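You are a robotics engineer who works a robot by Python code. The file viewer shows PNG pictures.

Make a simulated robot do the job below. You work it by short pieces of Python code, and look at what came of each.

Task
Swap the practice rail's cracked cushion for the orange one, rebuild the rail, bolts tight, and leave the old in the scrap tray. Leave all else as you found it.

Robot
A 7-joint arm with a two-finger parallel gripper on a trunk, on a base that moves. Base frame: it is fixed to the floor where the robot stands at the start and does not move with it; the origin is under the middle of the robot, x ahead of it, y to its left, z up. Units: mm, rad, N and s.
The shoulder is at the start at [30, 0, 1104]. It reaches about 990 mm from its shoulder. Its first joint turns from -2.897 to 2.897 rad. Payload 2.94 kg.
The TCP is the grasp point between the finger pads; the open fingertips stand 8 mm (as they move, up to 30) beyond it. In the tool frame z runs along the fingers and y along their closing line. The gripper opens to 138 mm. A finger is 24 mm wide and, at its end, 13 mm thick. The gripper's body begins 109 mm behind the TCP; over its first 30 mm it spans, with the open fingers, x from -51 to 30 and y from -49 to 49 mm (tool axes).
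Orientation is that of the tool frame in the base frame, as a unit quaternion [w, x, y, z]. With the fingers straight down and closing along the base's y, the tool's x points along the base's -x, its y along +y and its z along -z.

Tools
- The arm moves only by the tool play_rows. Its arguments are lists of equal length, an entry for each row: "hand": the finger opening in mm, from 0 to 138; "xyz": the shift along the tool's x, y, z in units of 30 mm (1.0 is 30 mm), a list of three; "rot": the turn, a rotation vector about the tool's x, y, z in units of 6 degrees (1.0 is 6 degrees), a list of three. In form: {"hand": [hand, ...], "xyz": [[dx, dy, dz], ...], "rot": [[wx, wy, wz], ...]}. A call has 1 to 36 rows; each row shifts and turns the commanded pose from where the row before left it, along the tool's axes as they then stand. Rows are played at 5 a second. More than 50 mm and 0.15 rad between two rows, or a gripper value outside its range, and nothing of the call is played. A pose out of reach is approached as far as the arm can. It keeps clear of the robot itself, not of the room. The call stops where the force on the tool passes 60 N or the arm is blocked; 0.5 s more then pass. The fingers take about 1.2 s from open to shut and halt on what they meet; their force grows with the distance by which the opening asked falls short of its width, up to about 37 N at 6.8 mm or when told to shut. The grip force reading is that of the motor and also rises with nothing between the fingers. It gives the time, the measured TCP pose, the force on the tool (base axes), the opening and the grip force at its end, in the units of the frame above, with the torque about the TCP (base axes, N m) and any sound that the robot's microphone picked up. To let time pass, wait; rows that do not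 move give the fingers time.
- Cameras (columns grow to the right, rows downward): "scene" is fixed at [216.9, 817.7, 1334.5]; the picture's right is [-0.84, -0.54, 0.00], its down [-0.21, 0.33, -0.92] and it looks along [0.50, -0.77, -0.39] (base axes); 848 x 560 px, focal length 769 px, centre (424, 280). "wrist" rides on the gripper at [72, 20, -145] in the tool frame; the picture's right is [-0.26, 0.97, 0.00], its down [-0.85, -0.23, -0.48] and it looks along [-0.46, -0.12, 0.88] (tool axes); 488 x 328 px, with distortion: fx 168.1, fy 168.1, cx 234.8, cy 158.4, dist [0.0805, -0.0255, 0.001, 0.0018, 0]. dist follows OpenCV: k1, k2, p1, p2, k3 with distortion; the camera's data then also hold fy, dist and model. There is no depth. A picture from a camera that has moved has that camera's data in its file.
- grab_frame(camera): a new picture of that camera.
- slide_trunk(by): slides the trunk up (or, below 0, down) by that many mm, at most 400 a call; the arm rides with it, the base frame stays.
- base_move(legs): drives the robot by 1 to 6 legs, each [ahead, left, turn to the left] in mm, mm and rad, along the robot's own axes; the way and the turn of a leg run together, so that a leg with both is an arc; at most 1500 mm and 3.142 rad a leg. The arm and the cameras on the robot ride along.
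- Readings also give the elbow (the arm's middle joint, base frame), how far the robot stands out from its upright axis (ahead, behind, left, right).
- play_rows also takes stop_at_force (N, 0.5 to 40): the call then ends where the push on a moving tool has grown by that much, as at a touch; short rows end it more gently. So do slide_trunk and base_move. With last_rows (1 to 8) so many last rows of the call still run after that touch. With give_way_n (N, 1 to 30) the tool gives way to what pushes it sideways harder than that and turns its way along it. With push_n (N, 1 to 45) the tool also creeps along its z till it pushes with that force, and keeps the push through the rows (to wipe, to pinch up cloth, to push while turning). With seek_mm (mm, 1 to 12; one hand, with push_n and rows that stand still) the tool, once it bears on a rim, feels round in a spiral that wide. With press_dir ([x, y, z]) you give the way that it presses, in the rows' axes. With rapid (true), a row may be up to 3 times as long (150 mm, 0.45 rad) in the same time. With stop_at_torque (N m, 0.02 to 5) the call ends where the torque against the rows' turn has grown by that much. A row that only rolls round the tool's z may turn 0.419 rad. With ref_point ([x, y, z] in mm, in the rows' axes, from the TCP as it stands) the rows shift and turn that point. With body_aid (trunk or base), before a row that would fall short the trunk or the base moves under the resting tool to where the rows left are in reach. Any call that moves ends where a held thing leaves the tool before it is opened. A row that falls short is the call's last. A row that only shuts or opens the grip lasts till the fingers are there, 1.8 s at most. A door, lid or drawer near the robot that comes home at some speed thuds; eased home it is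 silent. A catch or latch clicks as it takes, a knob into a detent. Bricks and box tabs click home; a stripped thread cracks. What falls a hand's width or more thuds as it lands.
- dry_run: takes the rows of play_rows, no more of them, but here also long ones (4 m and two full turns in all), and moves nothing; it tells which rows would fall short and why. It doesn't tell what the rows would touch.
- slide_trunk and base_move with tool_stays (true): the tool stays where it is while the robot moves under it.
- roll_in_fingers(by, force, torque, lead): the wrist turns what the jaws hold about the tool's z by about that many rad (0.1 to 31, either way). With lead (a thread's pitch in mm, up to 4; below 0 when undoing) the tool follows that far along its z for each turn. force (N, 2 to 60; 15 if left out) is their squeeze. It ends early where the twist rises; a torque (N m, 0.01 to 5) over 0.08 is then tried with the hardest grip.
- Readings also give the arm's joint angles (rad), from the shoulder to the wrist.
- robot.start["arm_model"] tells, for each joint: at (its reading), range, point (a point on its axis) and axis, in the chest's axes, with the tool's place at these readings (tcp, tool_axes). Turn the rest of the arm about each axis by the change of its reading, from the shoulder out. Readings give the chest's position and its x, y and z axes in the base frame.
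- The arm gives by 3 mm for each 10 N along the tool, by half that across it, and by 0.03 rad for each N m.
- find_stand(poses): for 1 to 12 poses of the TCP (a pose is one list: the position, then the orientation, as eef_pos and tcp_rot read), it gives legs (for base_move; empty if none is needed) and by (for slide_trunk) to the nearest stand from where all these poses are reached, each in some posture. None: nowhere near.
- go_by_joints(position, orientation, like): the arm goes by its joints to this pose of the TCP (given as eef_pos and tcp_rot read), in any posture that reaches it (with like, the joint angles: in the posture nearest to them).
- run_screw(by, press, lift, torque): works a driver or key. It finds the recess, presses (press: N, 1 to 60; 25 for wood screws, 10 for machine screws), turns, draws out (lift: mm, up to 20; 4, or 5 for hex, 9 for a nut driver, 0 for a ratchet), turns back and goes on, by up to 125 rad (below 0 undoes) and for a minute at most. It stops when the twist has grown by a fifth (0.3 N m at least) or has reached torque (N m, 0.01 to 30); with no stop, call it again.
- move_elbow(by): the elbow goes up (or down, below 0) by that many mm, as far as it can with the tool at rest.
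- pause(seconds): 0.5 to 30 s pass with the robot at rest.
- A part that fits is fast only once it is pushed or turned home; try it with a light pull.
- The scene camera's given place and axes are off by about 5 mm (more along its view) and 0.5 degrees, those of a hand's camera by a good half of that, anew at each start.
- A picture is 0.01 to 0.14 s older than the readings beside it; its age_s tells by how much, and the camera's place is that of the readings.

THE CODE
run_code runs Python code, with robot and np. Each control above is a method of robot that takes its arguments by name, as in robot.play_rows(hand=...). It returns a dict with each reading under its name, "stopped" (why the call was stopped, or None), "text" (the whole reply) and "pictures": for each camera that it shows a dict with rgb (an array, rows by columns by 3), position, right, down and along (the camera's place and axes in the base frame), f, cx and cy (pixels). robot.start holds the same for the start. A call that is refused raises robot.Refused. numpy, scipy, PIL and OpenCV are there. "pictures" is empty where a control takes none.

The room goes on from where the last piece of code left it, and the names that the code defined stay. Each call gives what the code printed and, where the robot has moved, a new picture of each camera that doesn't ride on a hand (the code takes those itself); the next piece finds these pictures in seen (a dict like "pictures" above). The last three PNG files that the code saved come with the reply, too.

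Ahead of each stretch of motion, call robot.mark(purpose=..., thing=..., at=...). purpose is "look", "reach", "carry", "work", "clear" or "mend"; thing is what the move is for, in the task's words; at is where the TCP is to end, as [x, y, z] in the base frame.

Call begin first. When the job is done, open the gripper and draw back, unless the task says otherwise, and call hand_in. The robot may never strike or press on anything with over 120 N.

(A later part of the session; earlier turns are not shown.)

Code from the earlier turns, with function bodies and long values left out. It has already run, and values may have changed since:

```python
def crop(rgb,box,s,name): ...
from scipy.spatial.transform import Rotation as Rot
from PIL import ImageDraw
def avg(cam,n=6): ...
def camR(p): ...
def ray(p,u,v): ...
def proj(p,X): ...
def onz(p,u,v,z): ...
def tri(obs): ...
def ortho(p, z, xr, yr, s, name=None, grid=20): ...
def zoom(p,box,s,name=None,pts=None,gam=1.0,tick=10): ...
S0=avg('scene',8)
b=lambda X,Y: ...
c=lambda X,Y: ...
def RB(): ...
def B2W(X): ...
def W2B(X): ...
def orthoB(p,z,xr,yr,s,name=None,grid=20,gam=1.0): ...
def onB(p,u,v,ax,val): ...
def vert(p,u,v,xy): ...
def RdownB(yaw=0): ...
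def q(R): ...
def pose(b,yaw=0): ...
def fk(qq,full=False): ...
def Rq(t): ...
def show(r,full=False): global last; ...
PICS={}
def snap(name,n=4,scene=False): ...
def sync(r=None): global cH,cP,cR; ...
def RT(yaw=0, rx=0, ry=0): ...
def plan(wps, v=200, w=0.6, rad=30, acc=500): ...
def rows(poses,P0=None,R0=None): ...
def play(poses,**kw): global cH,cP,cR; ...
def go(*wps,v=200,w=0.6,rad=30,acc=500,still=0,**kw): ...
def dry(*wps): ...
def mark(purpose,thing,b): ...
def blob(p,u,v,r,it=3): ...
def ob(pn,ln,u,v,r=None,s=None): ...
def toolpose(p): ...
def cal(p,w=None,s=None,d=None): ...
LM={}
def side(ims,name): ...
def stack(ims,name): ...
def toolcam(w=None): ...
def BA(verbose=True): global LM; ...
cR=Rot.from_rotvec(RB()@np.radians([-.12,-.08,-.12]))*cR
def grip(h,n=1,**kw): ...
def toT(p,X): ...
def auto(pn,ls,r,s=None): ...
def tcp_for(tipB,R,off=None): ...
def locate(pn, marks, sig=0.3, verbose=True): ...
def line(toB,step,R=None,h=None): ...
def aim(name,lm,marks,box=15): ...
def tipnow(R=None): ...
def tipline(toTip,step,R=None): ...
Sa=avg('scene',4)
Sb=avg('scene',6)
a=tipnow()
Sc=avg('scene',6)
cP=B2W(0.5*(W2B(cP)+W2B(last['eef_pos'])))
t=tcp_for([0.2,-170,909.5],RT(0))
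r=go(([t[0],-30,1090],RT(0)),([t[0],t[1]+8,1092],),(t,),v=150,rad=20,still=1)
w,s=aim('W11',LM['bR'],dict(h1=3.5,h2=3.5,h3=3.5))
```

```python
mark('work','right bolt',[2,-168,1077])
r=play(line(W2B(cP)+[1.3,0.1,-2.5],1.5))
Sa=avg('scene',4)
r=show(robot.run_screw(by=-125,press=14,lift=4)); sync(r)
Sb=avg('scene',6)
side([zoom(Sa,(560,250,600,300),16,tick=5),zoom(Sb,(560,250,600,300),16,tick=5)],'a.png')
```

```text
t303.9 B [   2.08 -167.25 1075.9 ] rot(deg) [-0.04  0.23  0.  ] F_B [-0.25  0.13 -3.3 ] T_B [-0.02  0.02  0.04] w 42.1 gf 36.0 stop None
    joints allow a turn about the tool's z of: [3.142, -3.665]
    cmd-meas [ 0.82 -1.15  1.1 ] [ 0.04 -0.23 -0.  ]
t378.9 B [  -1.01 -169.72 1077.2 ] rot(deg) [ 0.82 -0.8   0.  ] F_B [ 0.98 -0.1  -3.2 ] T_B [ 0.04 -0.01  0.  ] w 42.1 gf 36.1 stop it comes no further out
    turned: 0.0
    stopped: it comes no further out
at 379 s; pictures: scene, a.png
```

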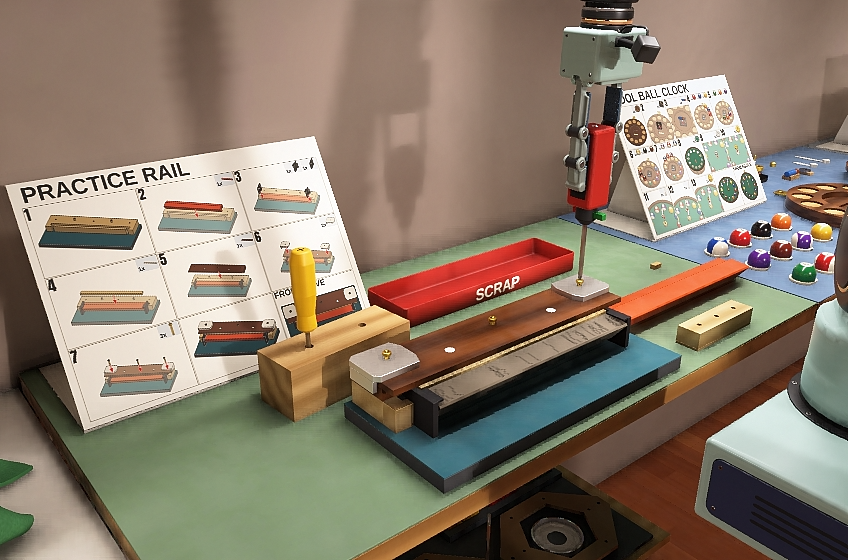

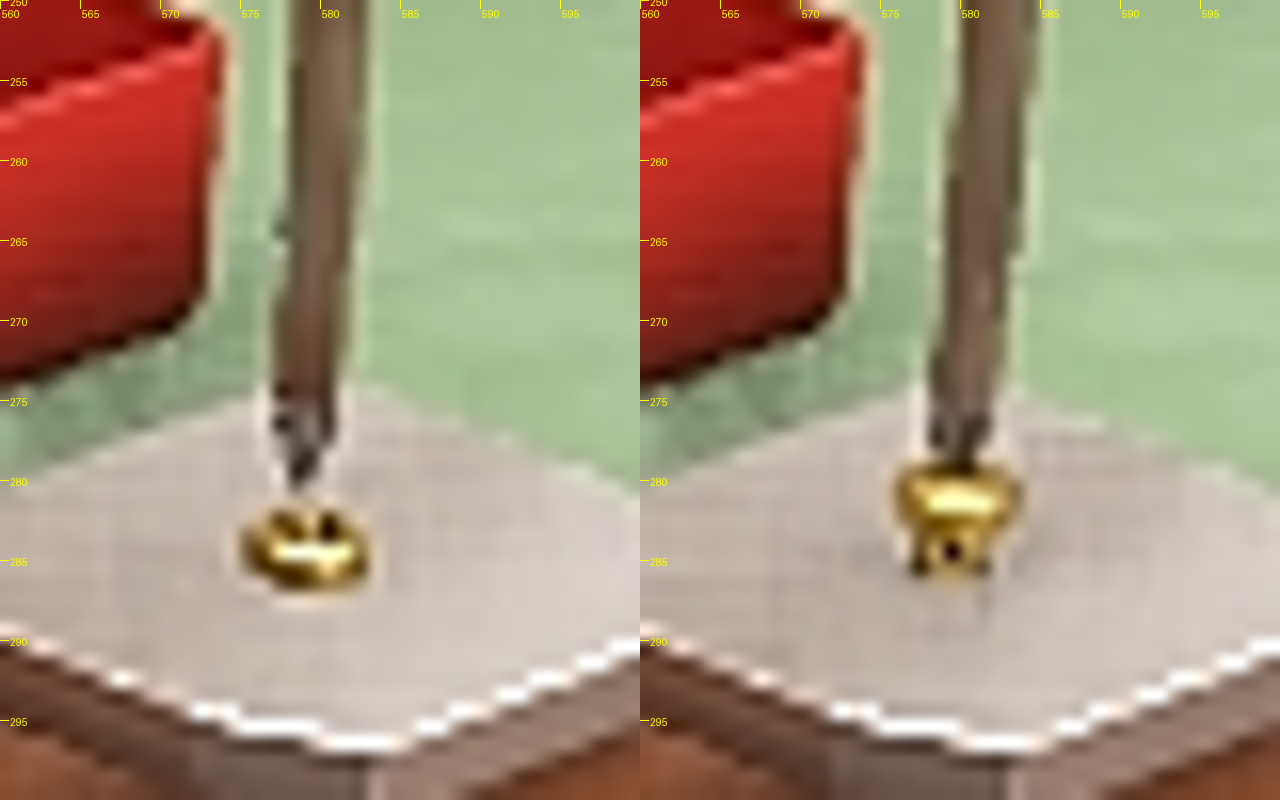

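```python
HOLE=W2B(LM['hole']); t=tcp_for(HOLE+[0,0,8],RT(5)); a=W2B(cP)
mark('carry','electric driver back to its stand',[t[0],t[1],994])
r=go((a+[0.5,0,20],RT(0)),([t[0]-5,t[1]-15,1092],RT(5)),(t,),v=180,rad=14,still=1)
w,s=aim('W12',LM['hole'],dict(dL=7.5,dR=7.5))
```

```text
t381.9 B [ 111.1  129.6 1064.4] rot(deg) [0.34 0.05 4.74] F_B [-0.25 -0.19 -2.6 ] T_B [ 0.    0.02 -0.03] w 42.1 gf 35.7 stop None
    joints allow a turn about the tool's z of: [2.793, -3.84]
    cmd-meas [0.46 0.08 0.6 ] [-0.34 -0.07  0.26]
W12 tcp [ 110.38  128.98 1063.98] d [ 0.01 -0.13 -0.13] [ 0.   -0.01  0.01] res [0.28 0.17]
tip [108.9  128.37 893.97] target [110.3  128.07 887.  ]
at 382 s; pictures: scene, a.png
```

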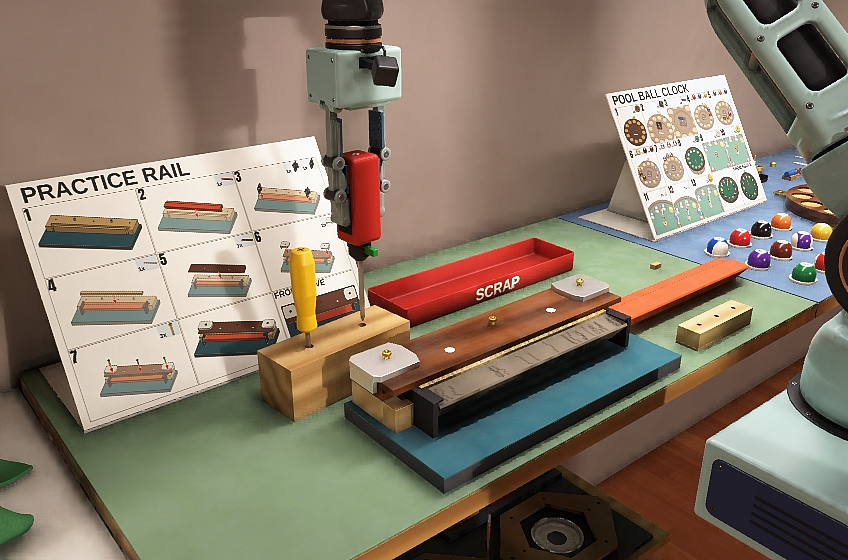

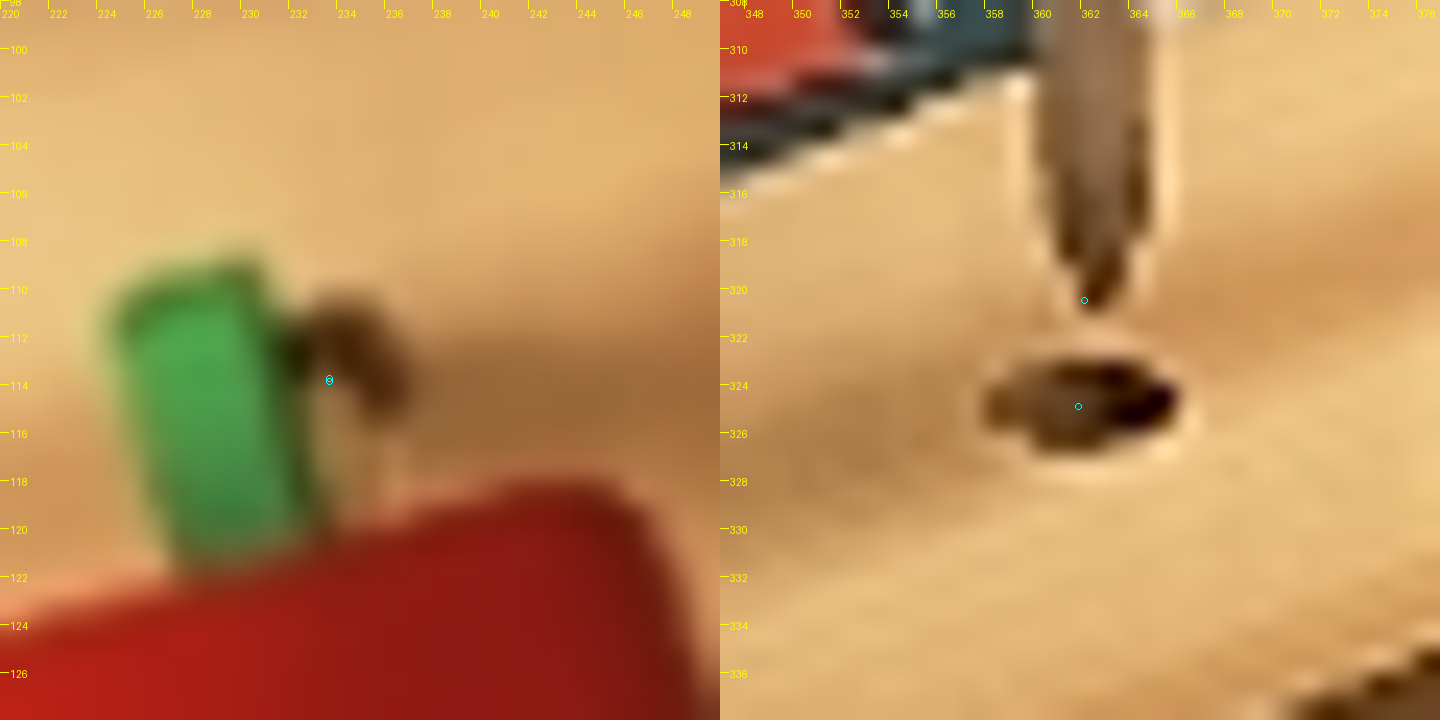

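```python
a=W2B(cP)
ps=plan([(a+[1.1,-0.2,-6],RT(5.2)),(a+[1.0,-0.4,-66],)],v=50,rad=3)
b_=W2B(ps[-1][0]); ps+=[(B2W(b_+[0,0,-k]),ps[-1][1],0) for k in (1.2,2.4,3.6,4.8,6,7.2)]
r=play(ps,stop_at_force=4)
```

```text
t386.2 B [111.21 128.27 994.4 ] rot(deg) [0.34 0.05 5.21] F_B [-0.81  0.89 -1.9 ] T_B [ 0.13  0.11 -0.01] w 42.1 gf 36.4 stop stopped in row 14: the force on the tool changed by as much as was asked; the commanded pose now lies on the row's line, as far along as the tool got
    joints allow a turn about the tool's z of: [2.793, -3.84]
    stopped in row 14: the force on the tool changed by as much as was asked; the commanded pose now lies on the row's line, as far along as the tool got
at 386 s; pictures: scene
```

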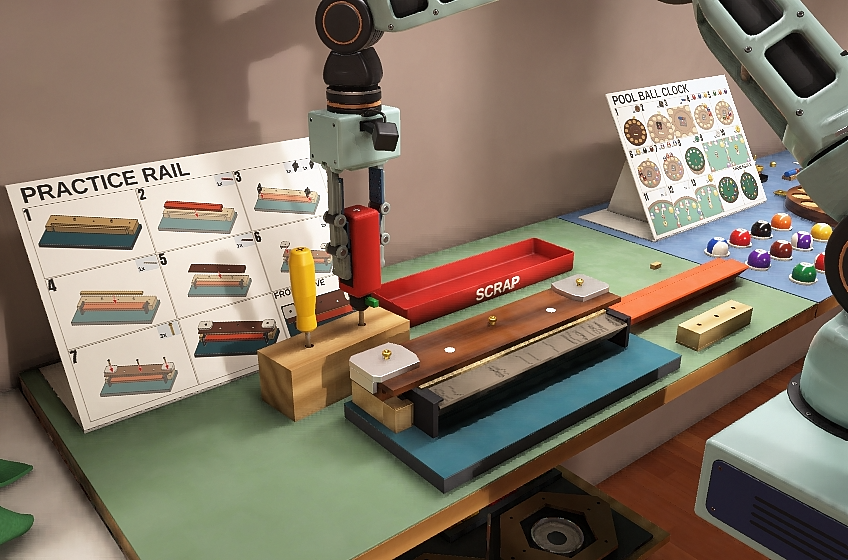

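```python
s0=cal(S0)
z10=lambda X,Y:(335+X/10,320+Y/10)
print('lip top corner',onB(s0,*z10(585,708),2,892.1)); yE=onB(s0,*z10(585,708),2,892.1)[1]
for n,xy in dict(lipbot=(587,765),step_top=(472,690),step_bot=(472,743),railbot_front=(485,805)).items(): print(n,onB(s0,*z10(*xy),1,yE))
c_=onB(s0,*z10(612,1135),2,837.2); print('post bottom',c_,'post top',vert(s0,*z10(603,905),c_[:2]))
c2=onB(s0,*z10(172,815),2,837.2); print('subrail back bottom',c2,vert(s0,*z10(170,605),c2[:2]))
print('post inner bottom',onB(s0,*z10(770,1055),2,837.2),'seam',onB(s0,*z10(485,1035),2,837.2))
c3=onB(s0,*z10(985,1180),2,837.2); print('facing front outer bottom',c3,'inner',onB(s0,*z10(1030,1160),2,837.2),'top',vert(s0,*z10(985,840),c3[:2]))
zf=vert(s0,*z10(985,840),c3[:2])[2]; print('facing lip',onB(s0,*z10(1085,792),2,zf))
print('cap top corners',[onB(s0,*z10(*xy),2,898.9) for xy in [(142,403),(160,362),(535,225),(655,255),(812,345),(850,410),(465,568),(378,562)]])
print('skirt bottom',vert(s0,*z10(380,742),onB(s0,*z10(378,562),2,898.9)[:2]))
ims=[orthoB(cal(PICS[n]),892.1,(-110,50),(-215,215),3.6,None,10) for n in ('W11','W6')]; stack(ims,'a.png')
zoom(cal(PICS['W10']),(0,0,488,328),3,'b.png',tick=20)
```

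```text
lip top corner [-53.56 200.14 892.1 ]
lipbot [-53.78 200.14 884.97]
step_top [-32.46 200.14 884.5 ]
step_bot [-32.26 200.14 877.54]
railbot_front [-34.51 200.14 870.55]
post bottom [-55.63 198.73 837.2 ] post top [-55.23 199.27 867.37]
subrail back bottom [ 30.88 199.32 837.2 ] [ 30.49 198.72 866.14]
post inner bottom [-54.25 175.07 837.2 ] seam [-30.61 197.97 837.2 ]
facing front outer bottom [-88.56 171.73 837.2 ] inner [-88.74 165.35 837.2 ] top [-88.32 172.02 881.21]
facing lip [-87.67 157.15 881.21]
cap top corners [array([ 23.51, 206.08, 898.9 ]), array([ 30.41, 198.89, 898.9 ]), array([ 30.66, 144.06, 898.9 ]), array([ 15.41, 137.46, 898.9 ]), array([-14.07, 136.84, 898.9 ]), array([-29.09, 143.21, 898.9 ]), array([-30.42, 199.29, 898.9 ]), array([-23.28, 206.06, 898.9 ])]
skirt bottom [-23.11 206.3  875.68]
at 386 s; pictures: a.png, b.png
```

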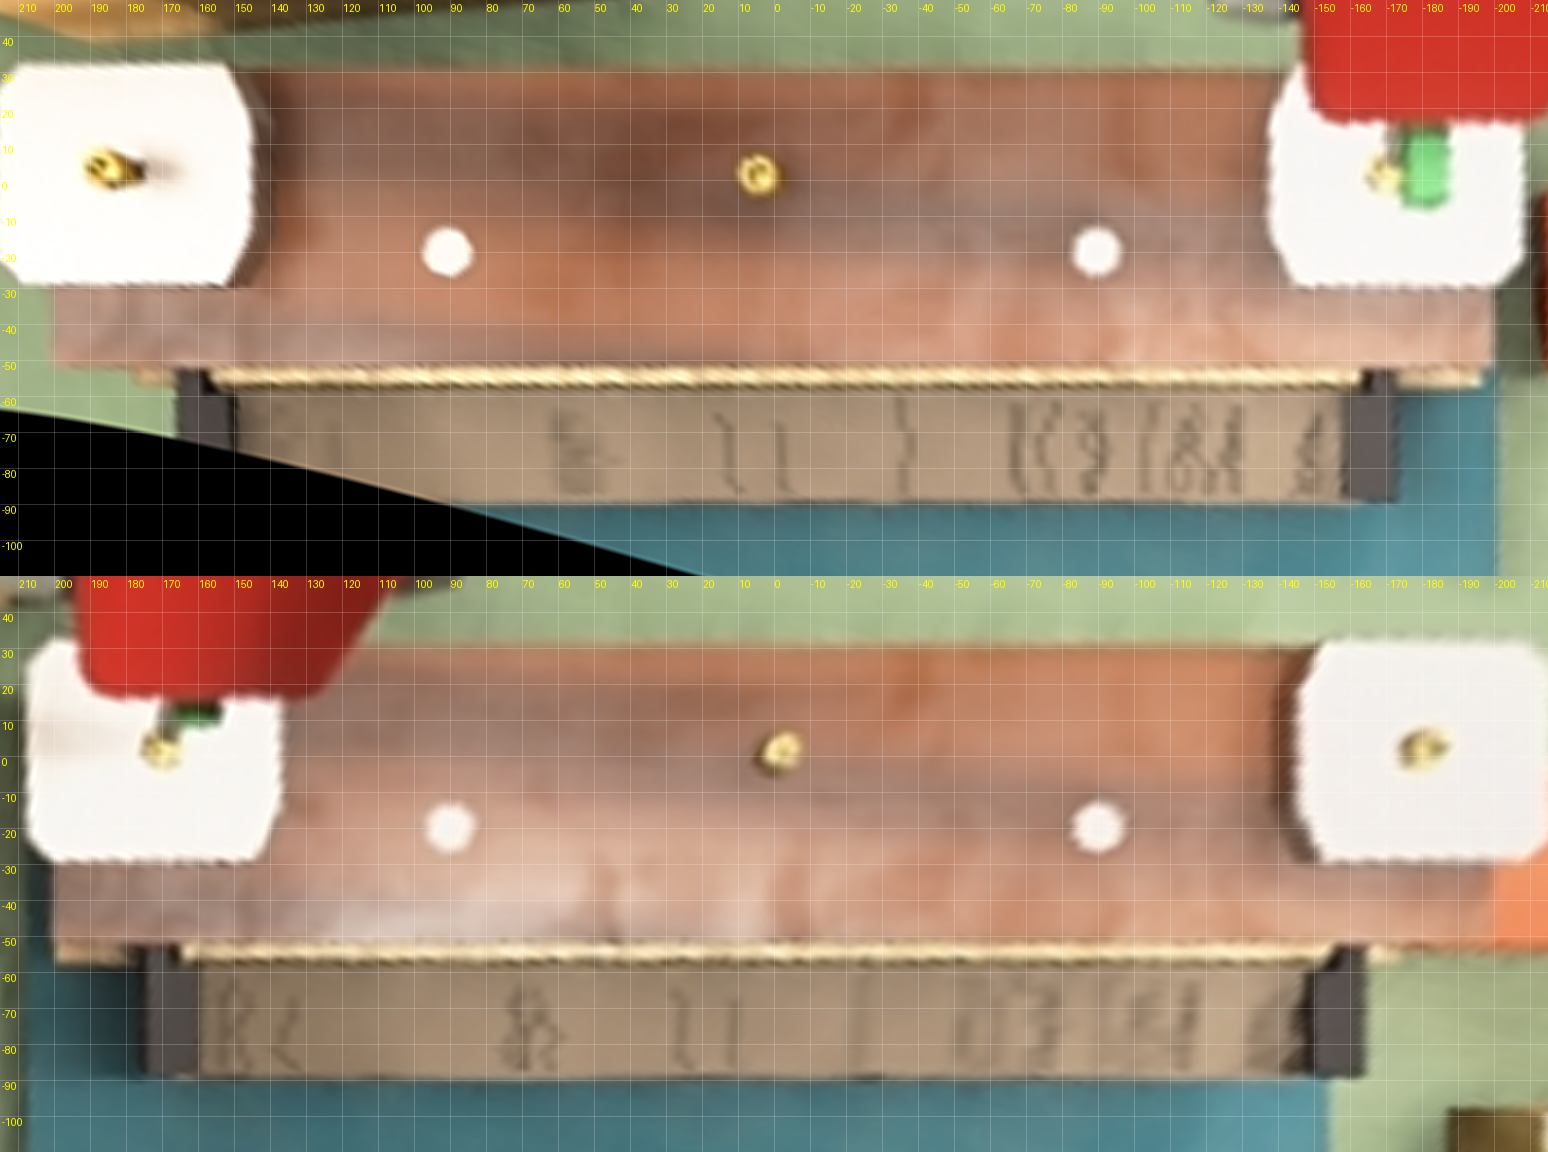

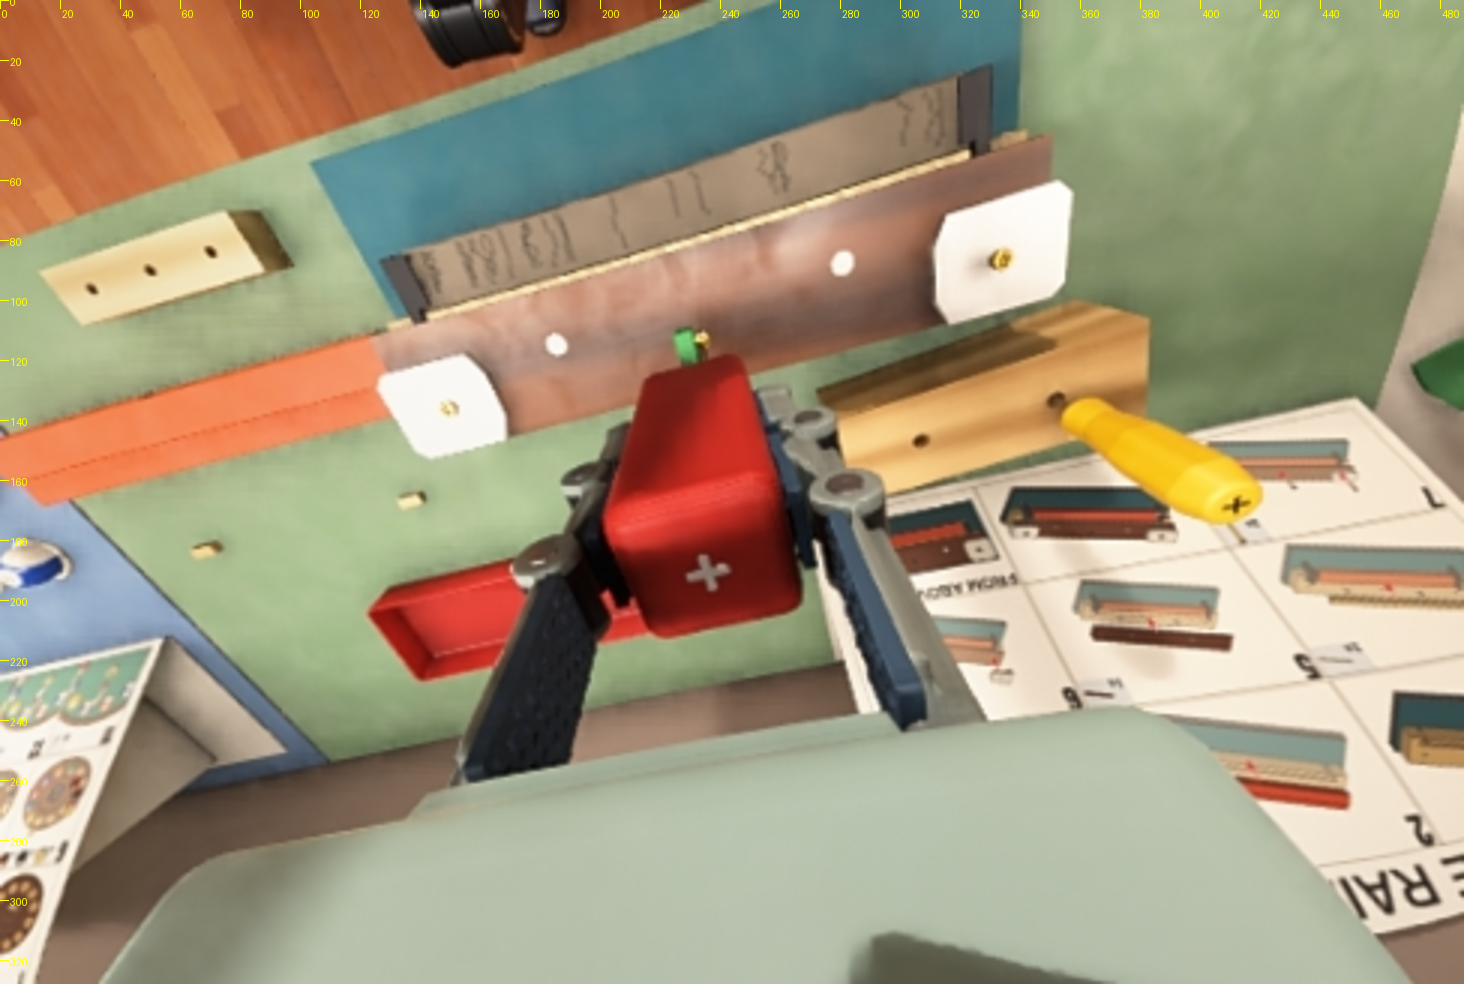

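```python
def ztip(w): return 30-(64-np.sqrt(64**2-((w-41)/2)**2))
a=W2B(cP); DRV=a.copy()
mark('clear','electric driver',[a[0],a[1],1090])
r=grip(62,2)
ps=plan([([a[0],a[1],1092],RT(5.2),62)],v=160)
r=play(ps)
mark('reach','cap rail',[-11,0,913])
r=go(([40,50,1085],RT(40),80),([-11,0,1010],RT(85),100),([-11,0,955],RT(90),100),v=200,w=.72,rad=40,still=1)
W13=snap('W13',6); w=locate('W13',dict(dL=7,dR=10))
zoom(w,(0,0,488,328),3,'b.png',tick=20,pts=list(LM.values()))
```

```text
t387.2 B [111.65 127.89 994.6 ] rot(deg) [ 0.24 -0.08  5.21] F_B [ 0.28 -0.54 -0.1 ] T_B [-0.04 -0.   -0.03] w 62.3 gf 0.1 stop None
    mean force: [-0.11, -0.04, -0.88]
    joints allow a turn about the tool's z of: [2.793, -3.84]
    cmd-meas [-0.44  0.38 -0.2 ] [0.09 0.14 0.  ]
t388.7 B [ 111.47  129.09 1092.5 ] rot(deg) [-0.45 -0.07  5.21] F_B [ 0.5  -0.26 -0.2 ] T_B [-0.03 -0.02 -0.02] w 62.3 gf 0.1 stop None
    joints allow a turn about the tool's z of: [2.793, -3.84]
    cmd-meas [-0.26 -0.82 -0.5 ] [ 0.45  0.09 -0.01]
t392.2 B [-10.1    0.46 954.5 ] rot(deg) [-0.31  0.34 90.13] F_B [-0.63  0.32  0.4 ] T_B [ 0.01 -0.03  0.  ] w 99.7 gf 0.0 stop None
    joints allow a turn about the tool's z of: [4.363, -2.443]
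    cmd-meas [-0.9  -0.46  0.5 ] [ 0.41 -0.02 -0.13]
W13 tcp [ -9.62  -0.36 953.89] d [ 0.87 -0.67 -0.25] [-0.02 -0.01  0.  ] res [0.29 0.1 ]
at 392 s; pictures: scene, b.png
```

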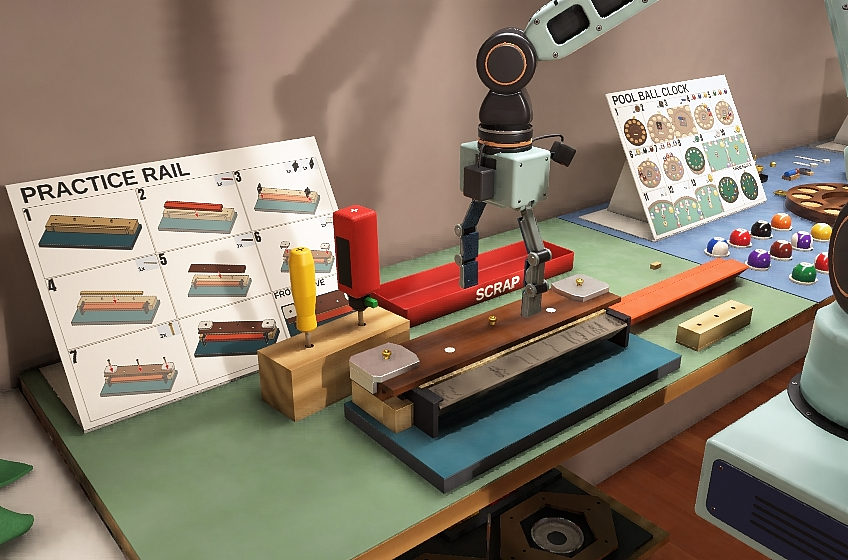

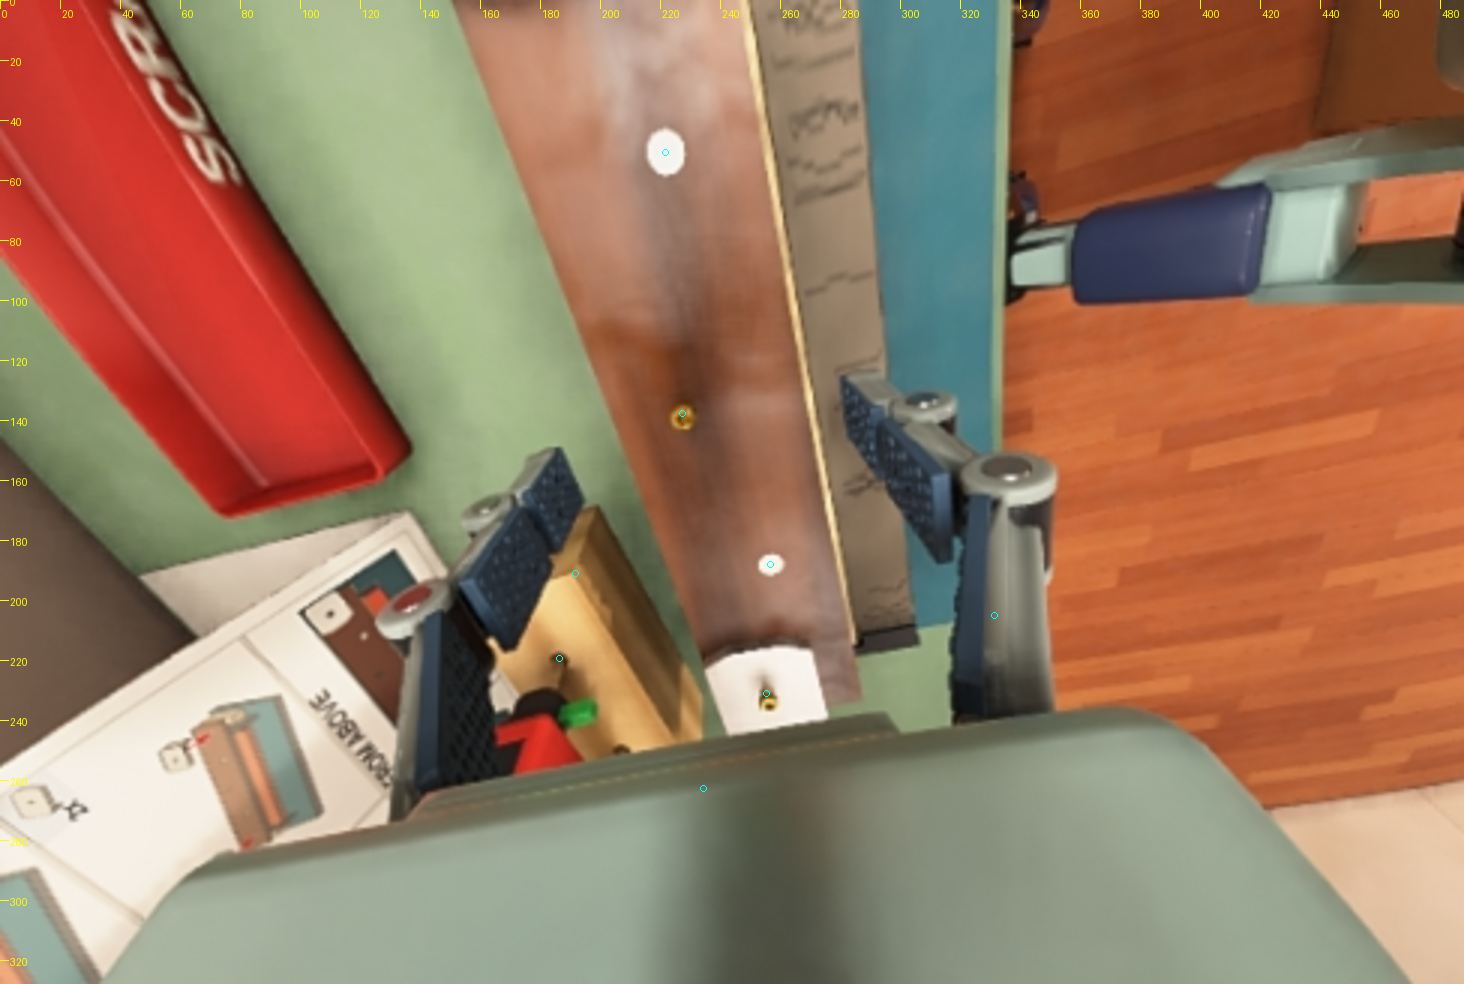

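```python
auto('W13',['dL'],7); auto('W13',['dR'],10.5); ob('W13','sFR',191.5,191,None,.8)
auto('W11',['h1','h2','h3','hole'],3.5); auto('W11',['dL'],7.5); auto('W11',['dR'],6); ob('W11','pFR',191.6,26.6); ob('W11','sFR',367,117.3)
auto('W10',['h1','h2','h3','hole'],3.6); auto('W10',['dL','dR'],6); ob('W10','pFR',103.3,53.7); ob('W10','sFL',383.3,106.3)
BA()
w=cal(W13); print(W2B(w['P']),W2B(cP))
orthoB(w,892.1,(-100,45),(-100,100),7,'a.png',10)
```

```text
wrist [0.37 0.12 1.46] [-0.46 -0.01  0.17] scene [ 2.83 -3.49 -2.26] [-0.13 -0.17  0.16] cost 27.78595408705119 91 fing [11.95  7.87 27.52  0.19]
sd [0.49 0.39 0.9 ] [0.12 0.08 0.06]
bL [ -0.02 169.98 901.02] [0.43 0.41 1.12] [('S', 0.2), ('W0', 0.3), ('W2', 0.1), ('W3', 0.1), ('W4', 0.1), ('W5', 0.1)]
bM [ -0.28   0.64 893.62] [0.43 0.51 1.2 ] [('S', 0.7), ('W2', 0.5), ('W3', 0.7), ('W4', 0.1), ('W5', 0.5), ('W9', 0.2), ('W6', 0.4)]
bR [  -0.18 -169.82  900.75] [0.5  0.59 1.15] [('S', 0.4), ('W1', 0.1), ('W2', 0.1), ('W3', 0.3), ('W5', 0.1), ('W6', 0.2)]
dL [-20.47  89.94 892.5 ] [0.36 0.32 0.98] [('S', 0.2), ('W0', 0.1), ('W1', 0.0), ('W2', 0.1), ('W3', 0.1), ('W4', 0.0), ('W5', 0.0), ('W9', 0.1), ('W6', 0.1), ('W13', 0.2), ('W11', 0.1), ('W10', 0.0)]
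dR [-20.45 -89.95 892.71] [0.39 0.36 1.03] [('S', 0.2), ('W2', 0.1), ('W3', 0.1), ('W5', 0.2), ('W6', 0.1), ('W13', 0.1), ('W11', 0.1), ('W10', 0.0)]
ec [ 110.69  129.89 1043.87] [0.82 0.75 1.08] [('S', 0.0), ('W2', 0.1)]
h1 [-121.9  -294.71  846.51] [0.54 0.5  1.18] [('S', 0.1), ('W0', 0.1), ('W1', 0.1), ('W2', 0.1), ('W6', 0.3), ('W11', 0.1), ('W10', 0.0)]
h2 [-121.79 -339.5   846.73] [0.56 0.56 1.24] [('S', 0.1), ('W0', 0.0), ('W1', 0.1), ('W2', 0.1), ('W11', 0.2), ('W10', 0.0)]
h3 [-121.88 -384.52  846.65] [0.58 0.63 1.3 ] [('S', 0.1), ('W0', 0.2), ('W1', 0.1), ('W2', 0.2), ('W11', 0.0), ('W10', 0.1)]
hole [109.57 128.4  887.74] [0.54 0.45 1.16] [('W5', 0.3), ('S5', 0.1), ('W9', 0.2), ('W11', 0.0), ('W10', 0.1)]
pFL [-150.83  209.55  837.53] [0.67 0.68 1.22] [('S', 0.4), ('W0', 0.5), ('W2', 0.4), ('W9', 0.8), ('W6', 0.3)]
pFR [-151.72 -208.66  838.16] [0.64 0.73 1.32] [('S', 0.4), ('W2', 0.1), ('W1', 1.2), ('W6', 0.5), ('W11', 0.2), ('W10', 0.1)]
sFL [ 61.42 262.13 888.35] [0.59 0.56 1.26] [('S', 0.2), ('W2', 0.1), ('W3', 0.4), ('W4', 0.2), ('W5', 0.3), ('W10', 0.3)]
sFR [ 79.05  73.4  887.73] [0.54 0.54 1.23] [('S', 0.1), ('W3', 0.2), ('W4', 0.2), ('W5', 0.4), ('W9', 0.1), ('W13', 0.5), ('W11', 0.1)]
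yc [  98.55  215.66 1014.62] [0.84 0.6  1.13] [('S', 0.3), ('W2', 0.2)]
[ -9.95  -0.03 953.94] [-11.  -0. 955.]
at 392 s; pictures: a.png
```

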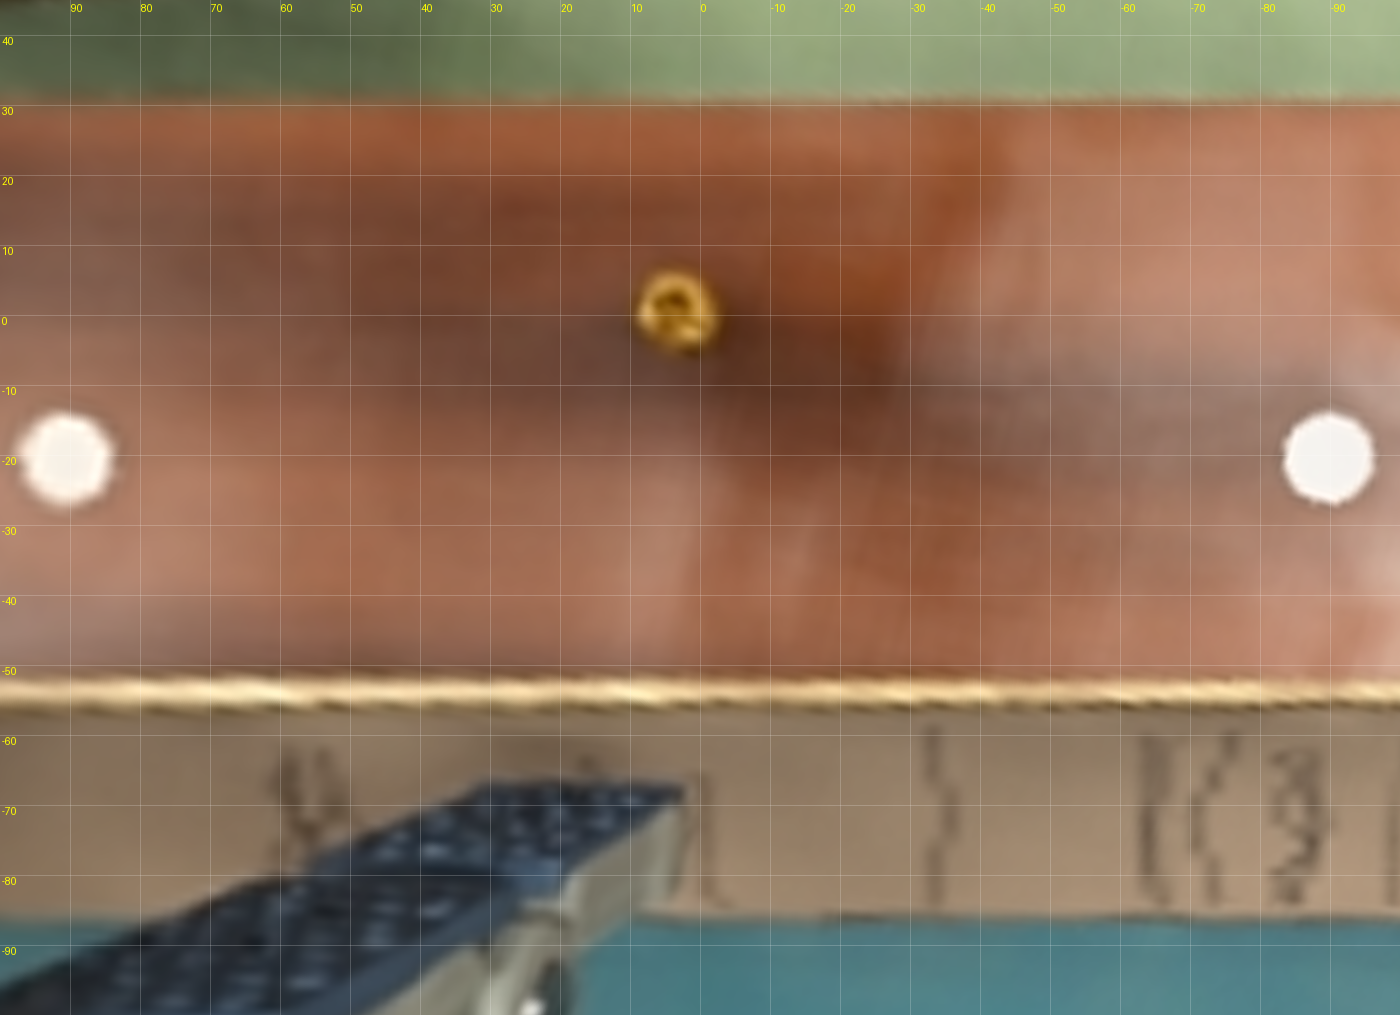

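```python
s0=cal(S0); print('strip top front',onB(s0,*z10(868,683),0,-57),onB(s0,470,367.3,0,-57))
def resync(w,k=1.0,kr=.7):
    global cP,cR
    cP=cP+k*(w['P']-cP); cR=Rot.from_rotvec(kr*(Rot.from_matrix(w['R'])*cR.inv()).as_rotvec())*cR
resync(w)
r=go(([-10.8,0,912.8],RT(90),94),v=70,still=1)
r=grip(0,2)
S14=avg('scene',6); W14=snap('W14',6); w=locate('W14',dict(dL=7.5,dR=13))
zoom(S14,(450,280,560,370),12,'a.png',gam=.8); zoom(w,(150,90,330,230),7,'b.png')
```

```text
strip top front [-57.   162.95 883.19] [-57.    89.85 884.3 ]
t393.9 B [-11.78   0.45 914.6 ] rot(deg) [ 0.04 -0.25 89.81] F_B [ 0.23  0.6  -0.2 ] T_B [-0.01  0.01 -0.01] w 94.6 gf 0.0 stop None
    joints allow a turn about the tool's z of: [5.411, -2.443]
    cmd-meas [ 0.98 -0.45 -1.8 ] [-0.19  0.13  0.19]
t394.9 B [-11.56   0.1  915.8 ] rot(deg) [-0.09 -0.27 89.81] F_B [0.03 0.22 0.2 ] T_B [-0.13  0.14  0.01] w 83.1 gf 36.5 stop None
    mean force: [0.01, -0.25, 0.12]
    joints allow a turn about the tool's z of: [5.411, -2.443]
    cmd-meas [ 0.76 -0.1  -3.  ] [-0.12  0.23  0.19]
W14 tcp [-11.09   0.09 914.43] d [-0.06 -0.3  -0.29] [-0.01  0.    0.01] res [0.23 0.04]
at 395 s; pictures: scene, a.png, b.png
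```

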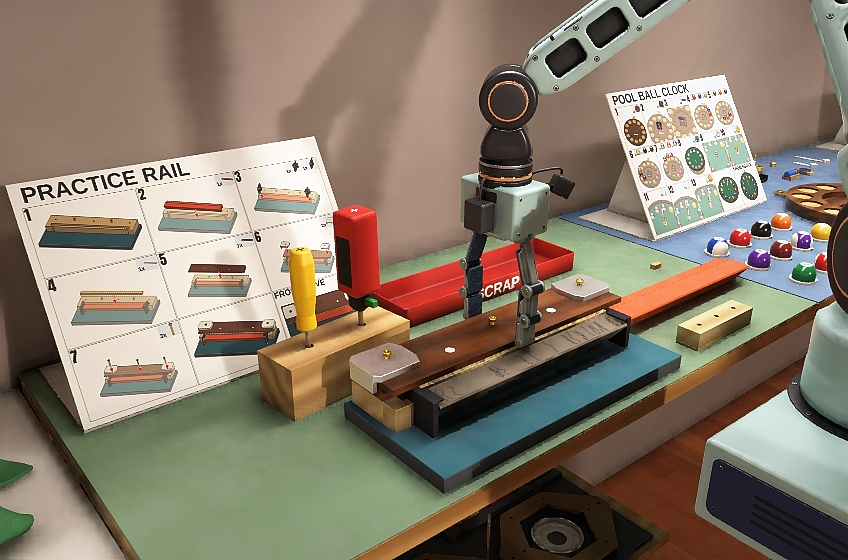

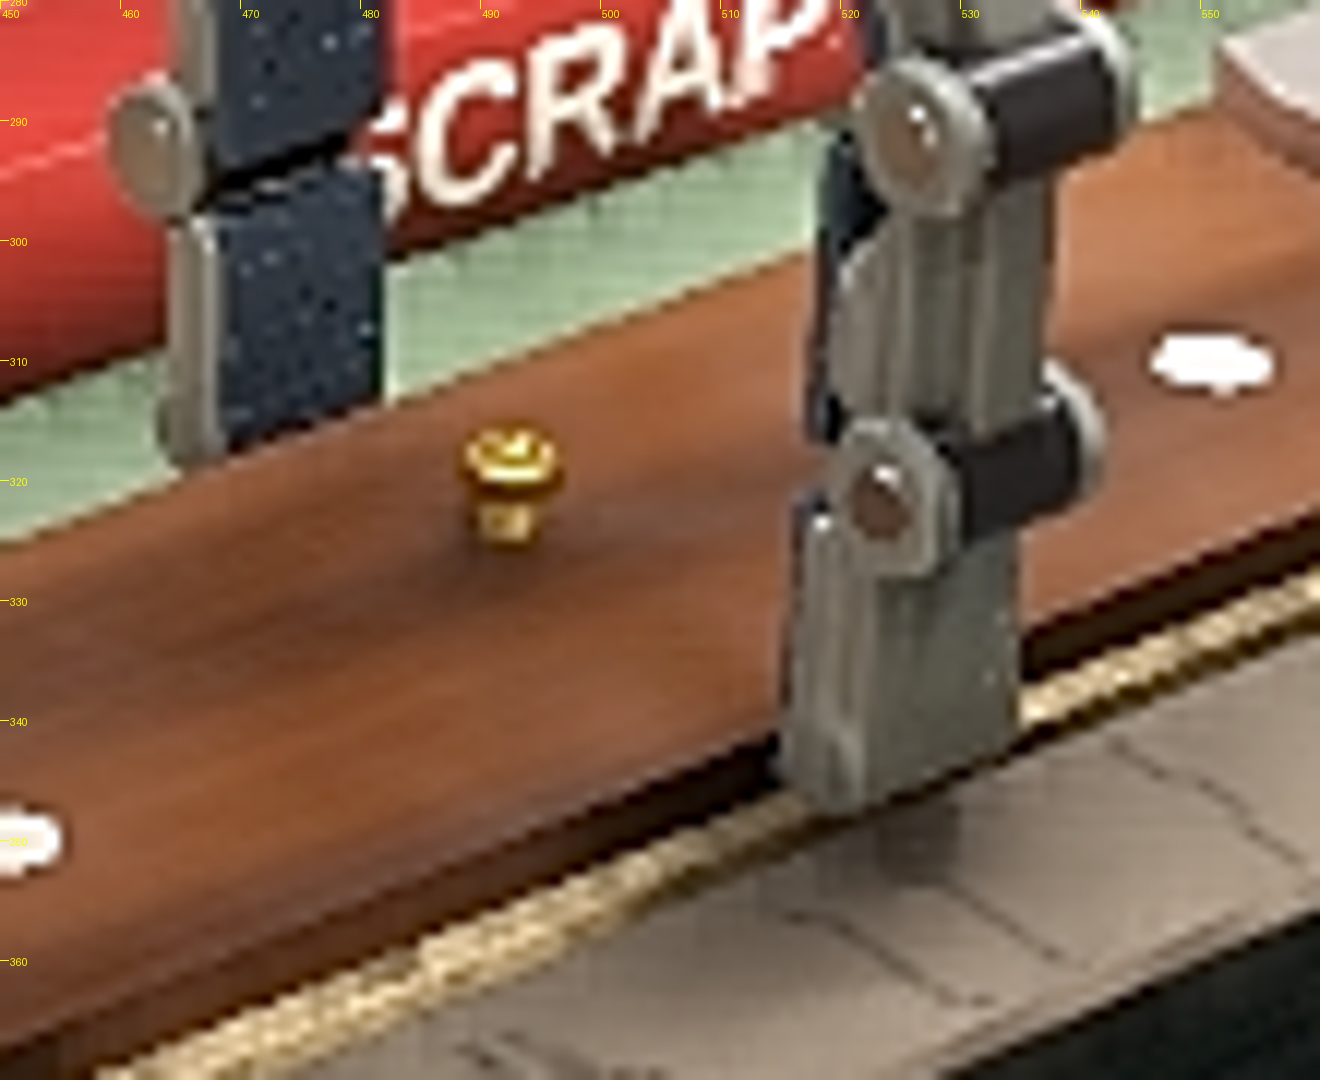

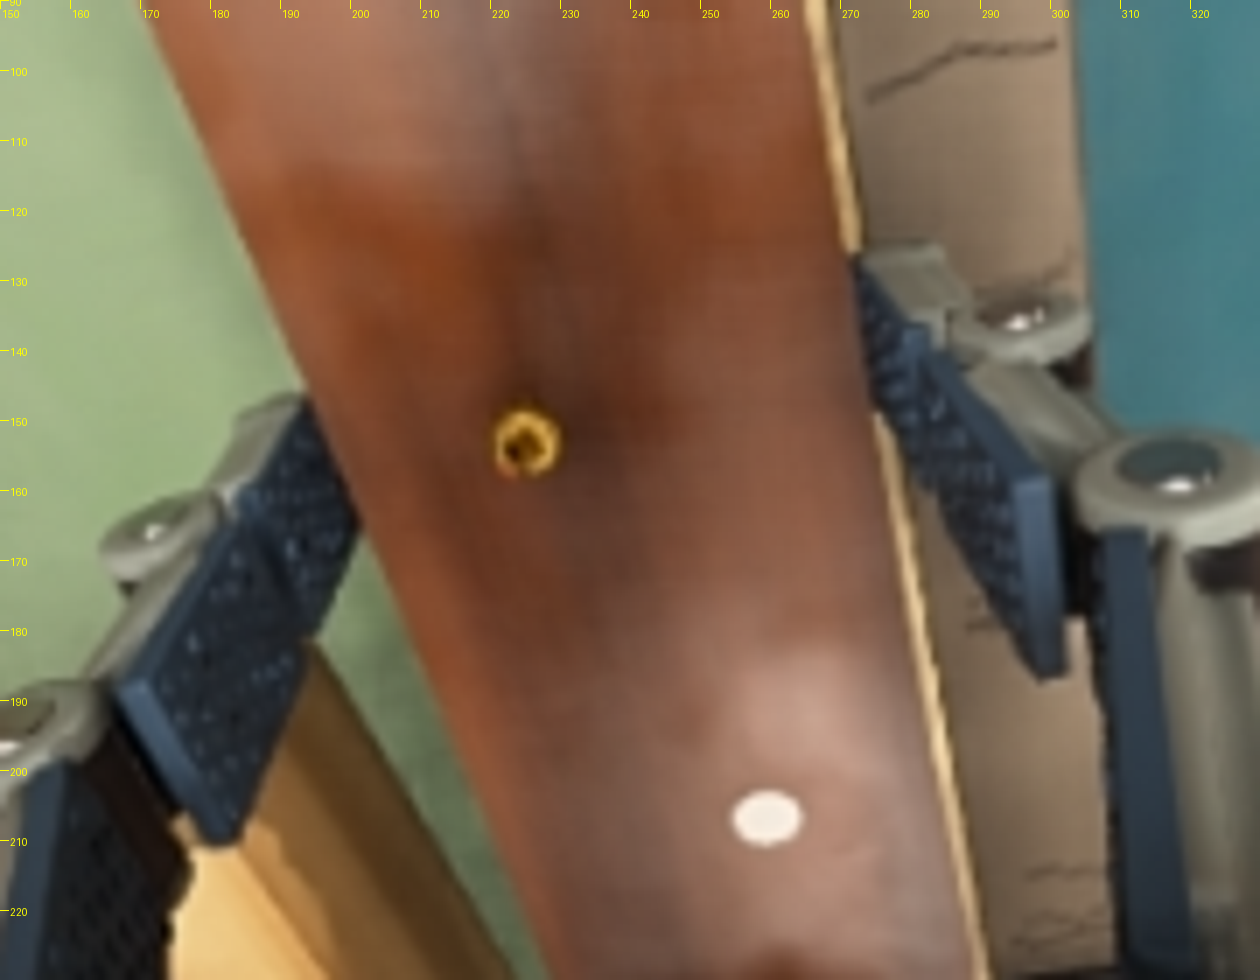

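```python
RAILW=W14; RAIL_TCP=W2B(w['P']); RAIL_R=Rot.from_matrix(w['R']); RAIL_CMD=(cP.copy(),cR)
a=W2B(cP)
mark('carry','cap rail with its corner caps and bolts',[a[0],a[1],930])
r=play(line(a+[0,0,14],1.2),stop_at_force=18)
S15=avg('scene',6)
zoom(S15,(335,255,645,450),4.8,'a.png',gam=.8,tick=20)
```

```text
t397.7 B [ -9.83  -0.71 928.8 ] rot(deg) [ 0.02 -0.13 89.81] F_B [ 0.09 -0.29 -6.7 ] T_B [ 0.01  0.08 -0.05] w 83.1 gf 36.4 stop None
    joints allow a turn about the tool's z of: [5.411, -2.443]
    cmd-meas [-0.97  0.71 -2.  ] [-0.09  0.07  0.19]
at 398 s; pictures: scene, a.png
```

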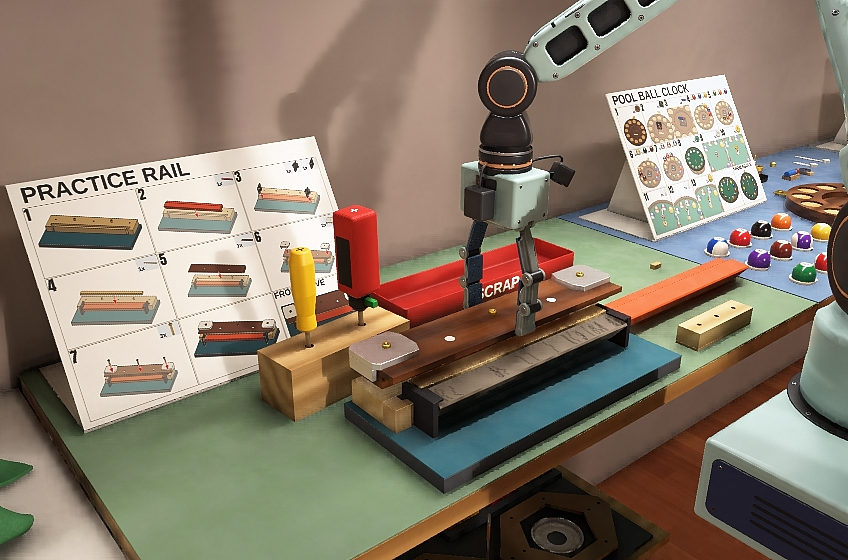

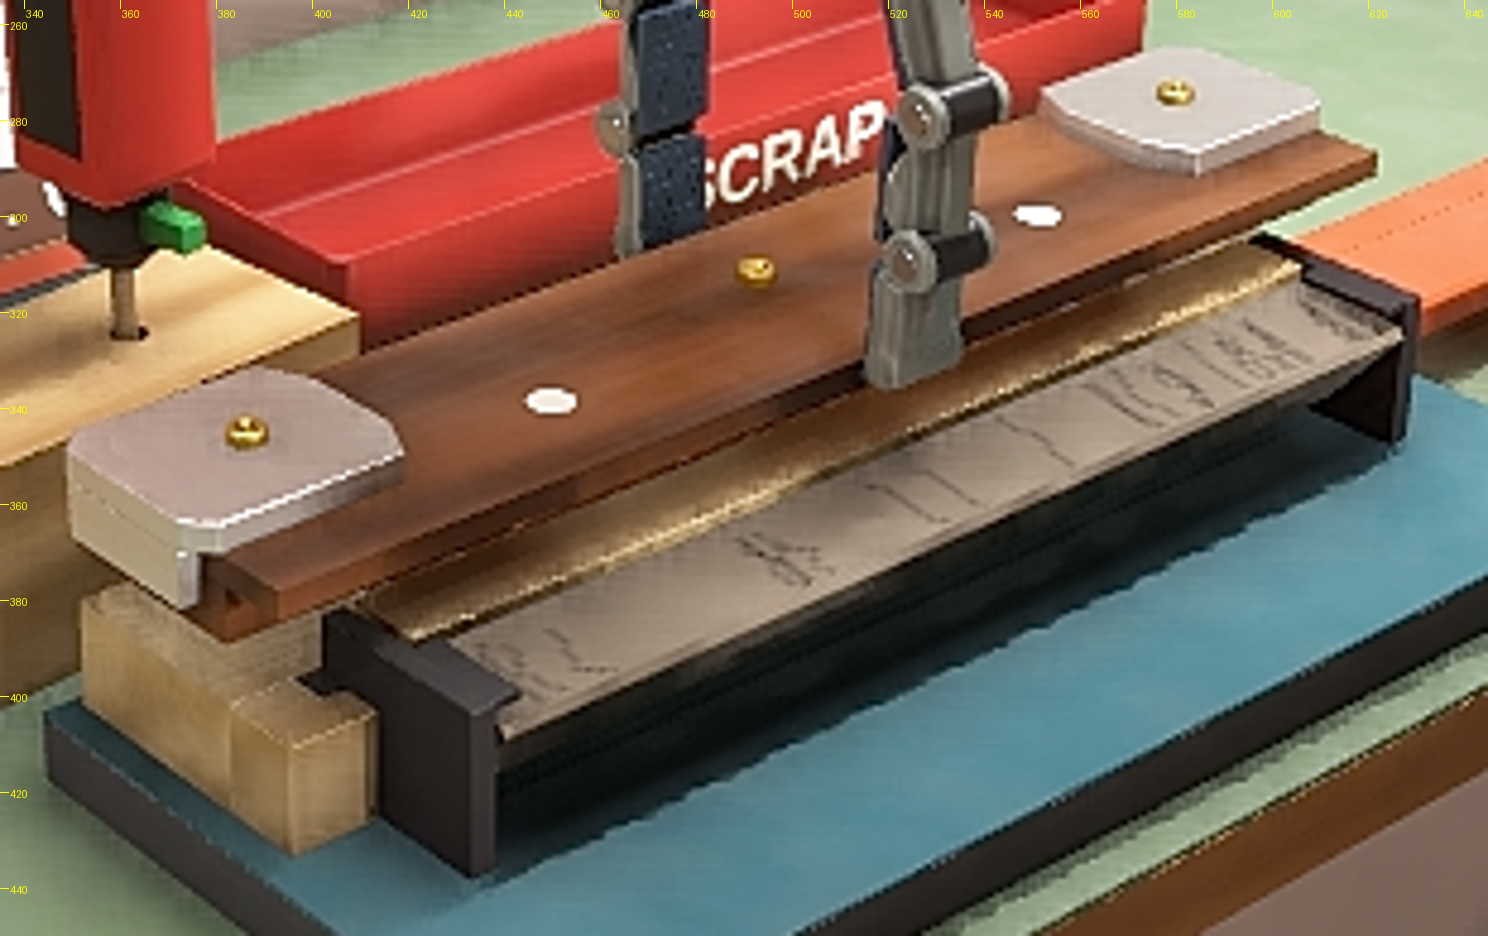

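```python
def rect(c,ang,L=206,Wd=41):
    d=np.array([-np.sin(np.radians(ang)),np.cos(np.radians(ang))]); n=np.array([d[1],-d[0]]); c=np.array(c)
    return [c+L*d+Wd*n,c+L*d-Wd*n,c-L*d-Wd*n,c-L*d+Wd*n],[c+k*170*d+11*n for k in(-1,0,1)]
xr=(-230,260);yr=(150,560);sc_=1.8; ims=[]
for p in (cal(PICS['W6']),s0):
    im=orthoB(p,818.8,xr,yr,sc_,None,20); d=ImageDraw.Draw(im); cs,bs=rect([-10,345],-63)
    f=lambda q_:((yr[1]-q_[1])*sc_,(xr[1]-q_[0])*sc_)
    d.line([f(k) for k in cs+cs[:1]],fill=(255,0,255))
    for k in bs: x,y=f(k); d.ellipse([x-5,y-5,x+5,y+5],outline=(255,0,255))
    ims.append(im)
side(ims,'a.png'); print(rect([-10,345],-63))
dry(([-11,0,968],RT(90)),([-30,260,968],RT(85)),([-10,345,950],RT(27)),([-10,345,865],RT(27)))
```

```text
([array([192.16, 401.99]), array([154.93, 475.05]), array([-212.16,  288.01]), array([-174.93,  214.95])], [array([-156.48,  258.02]), array([ -5.01, 335.2 ]), array([146.47, 412.38])])
every row is in reach
at 398 s; pictures: scene, a.png
```

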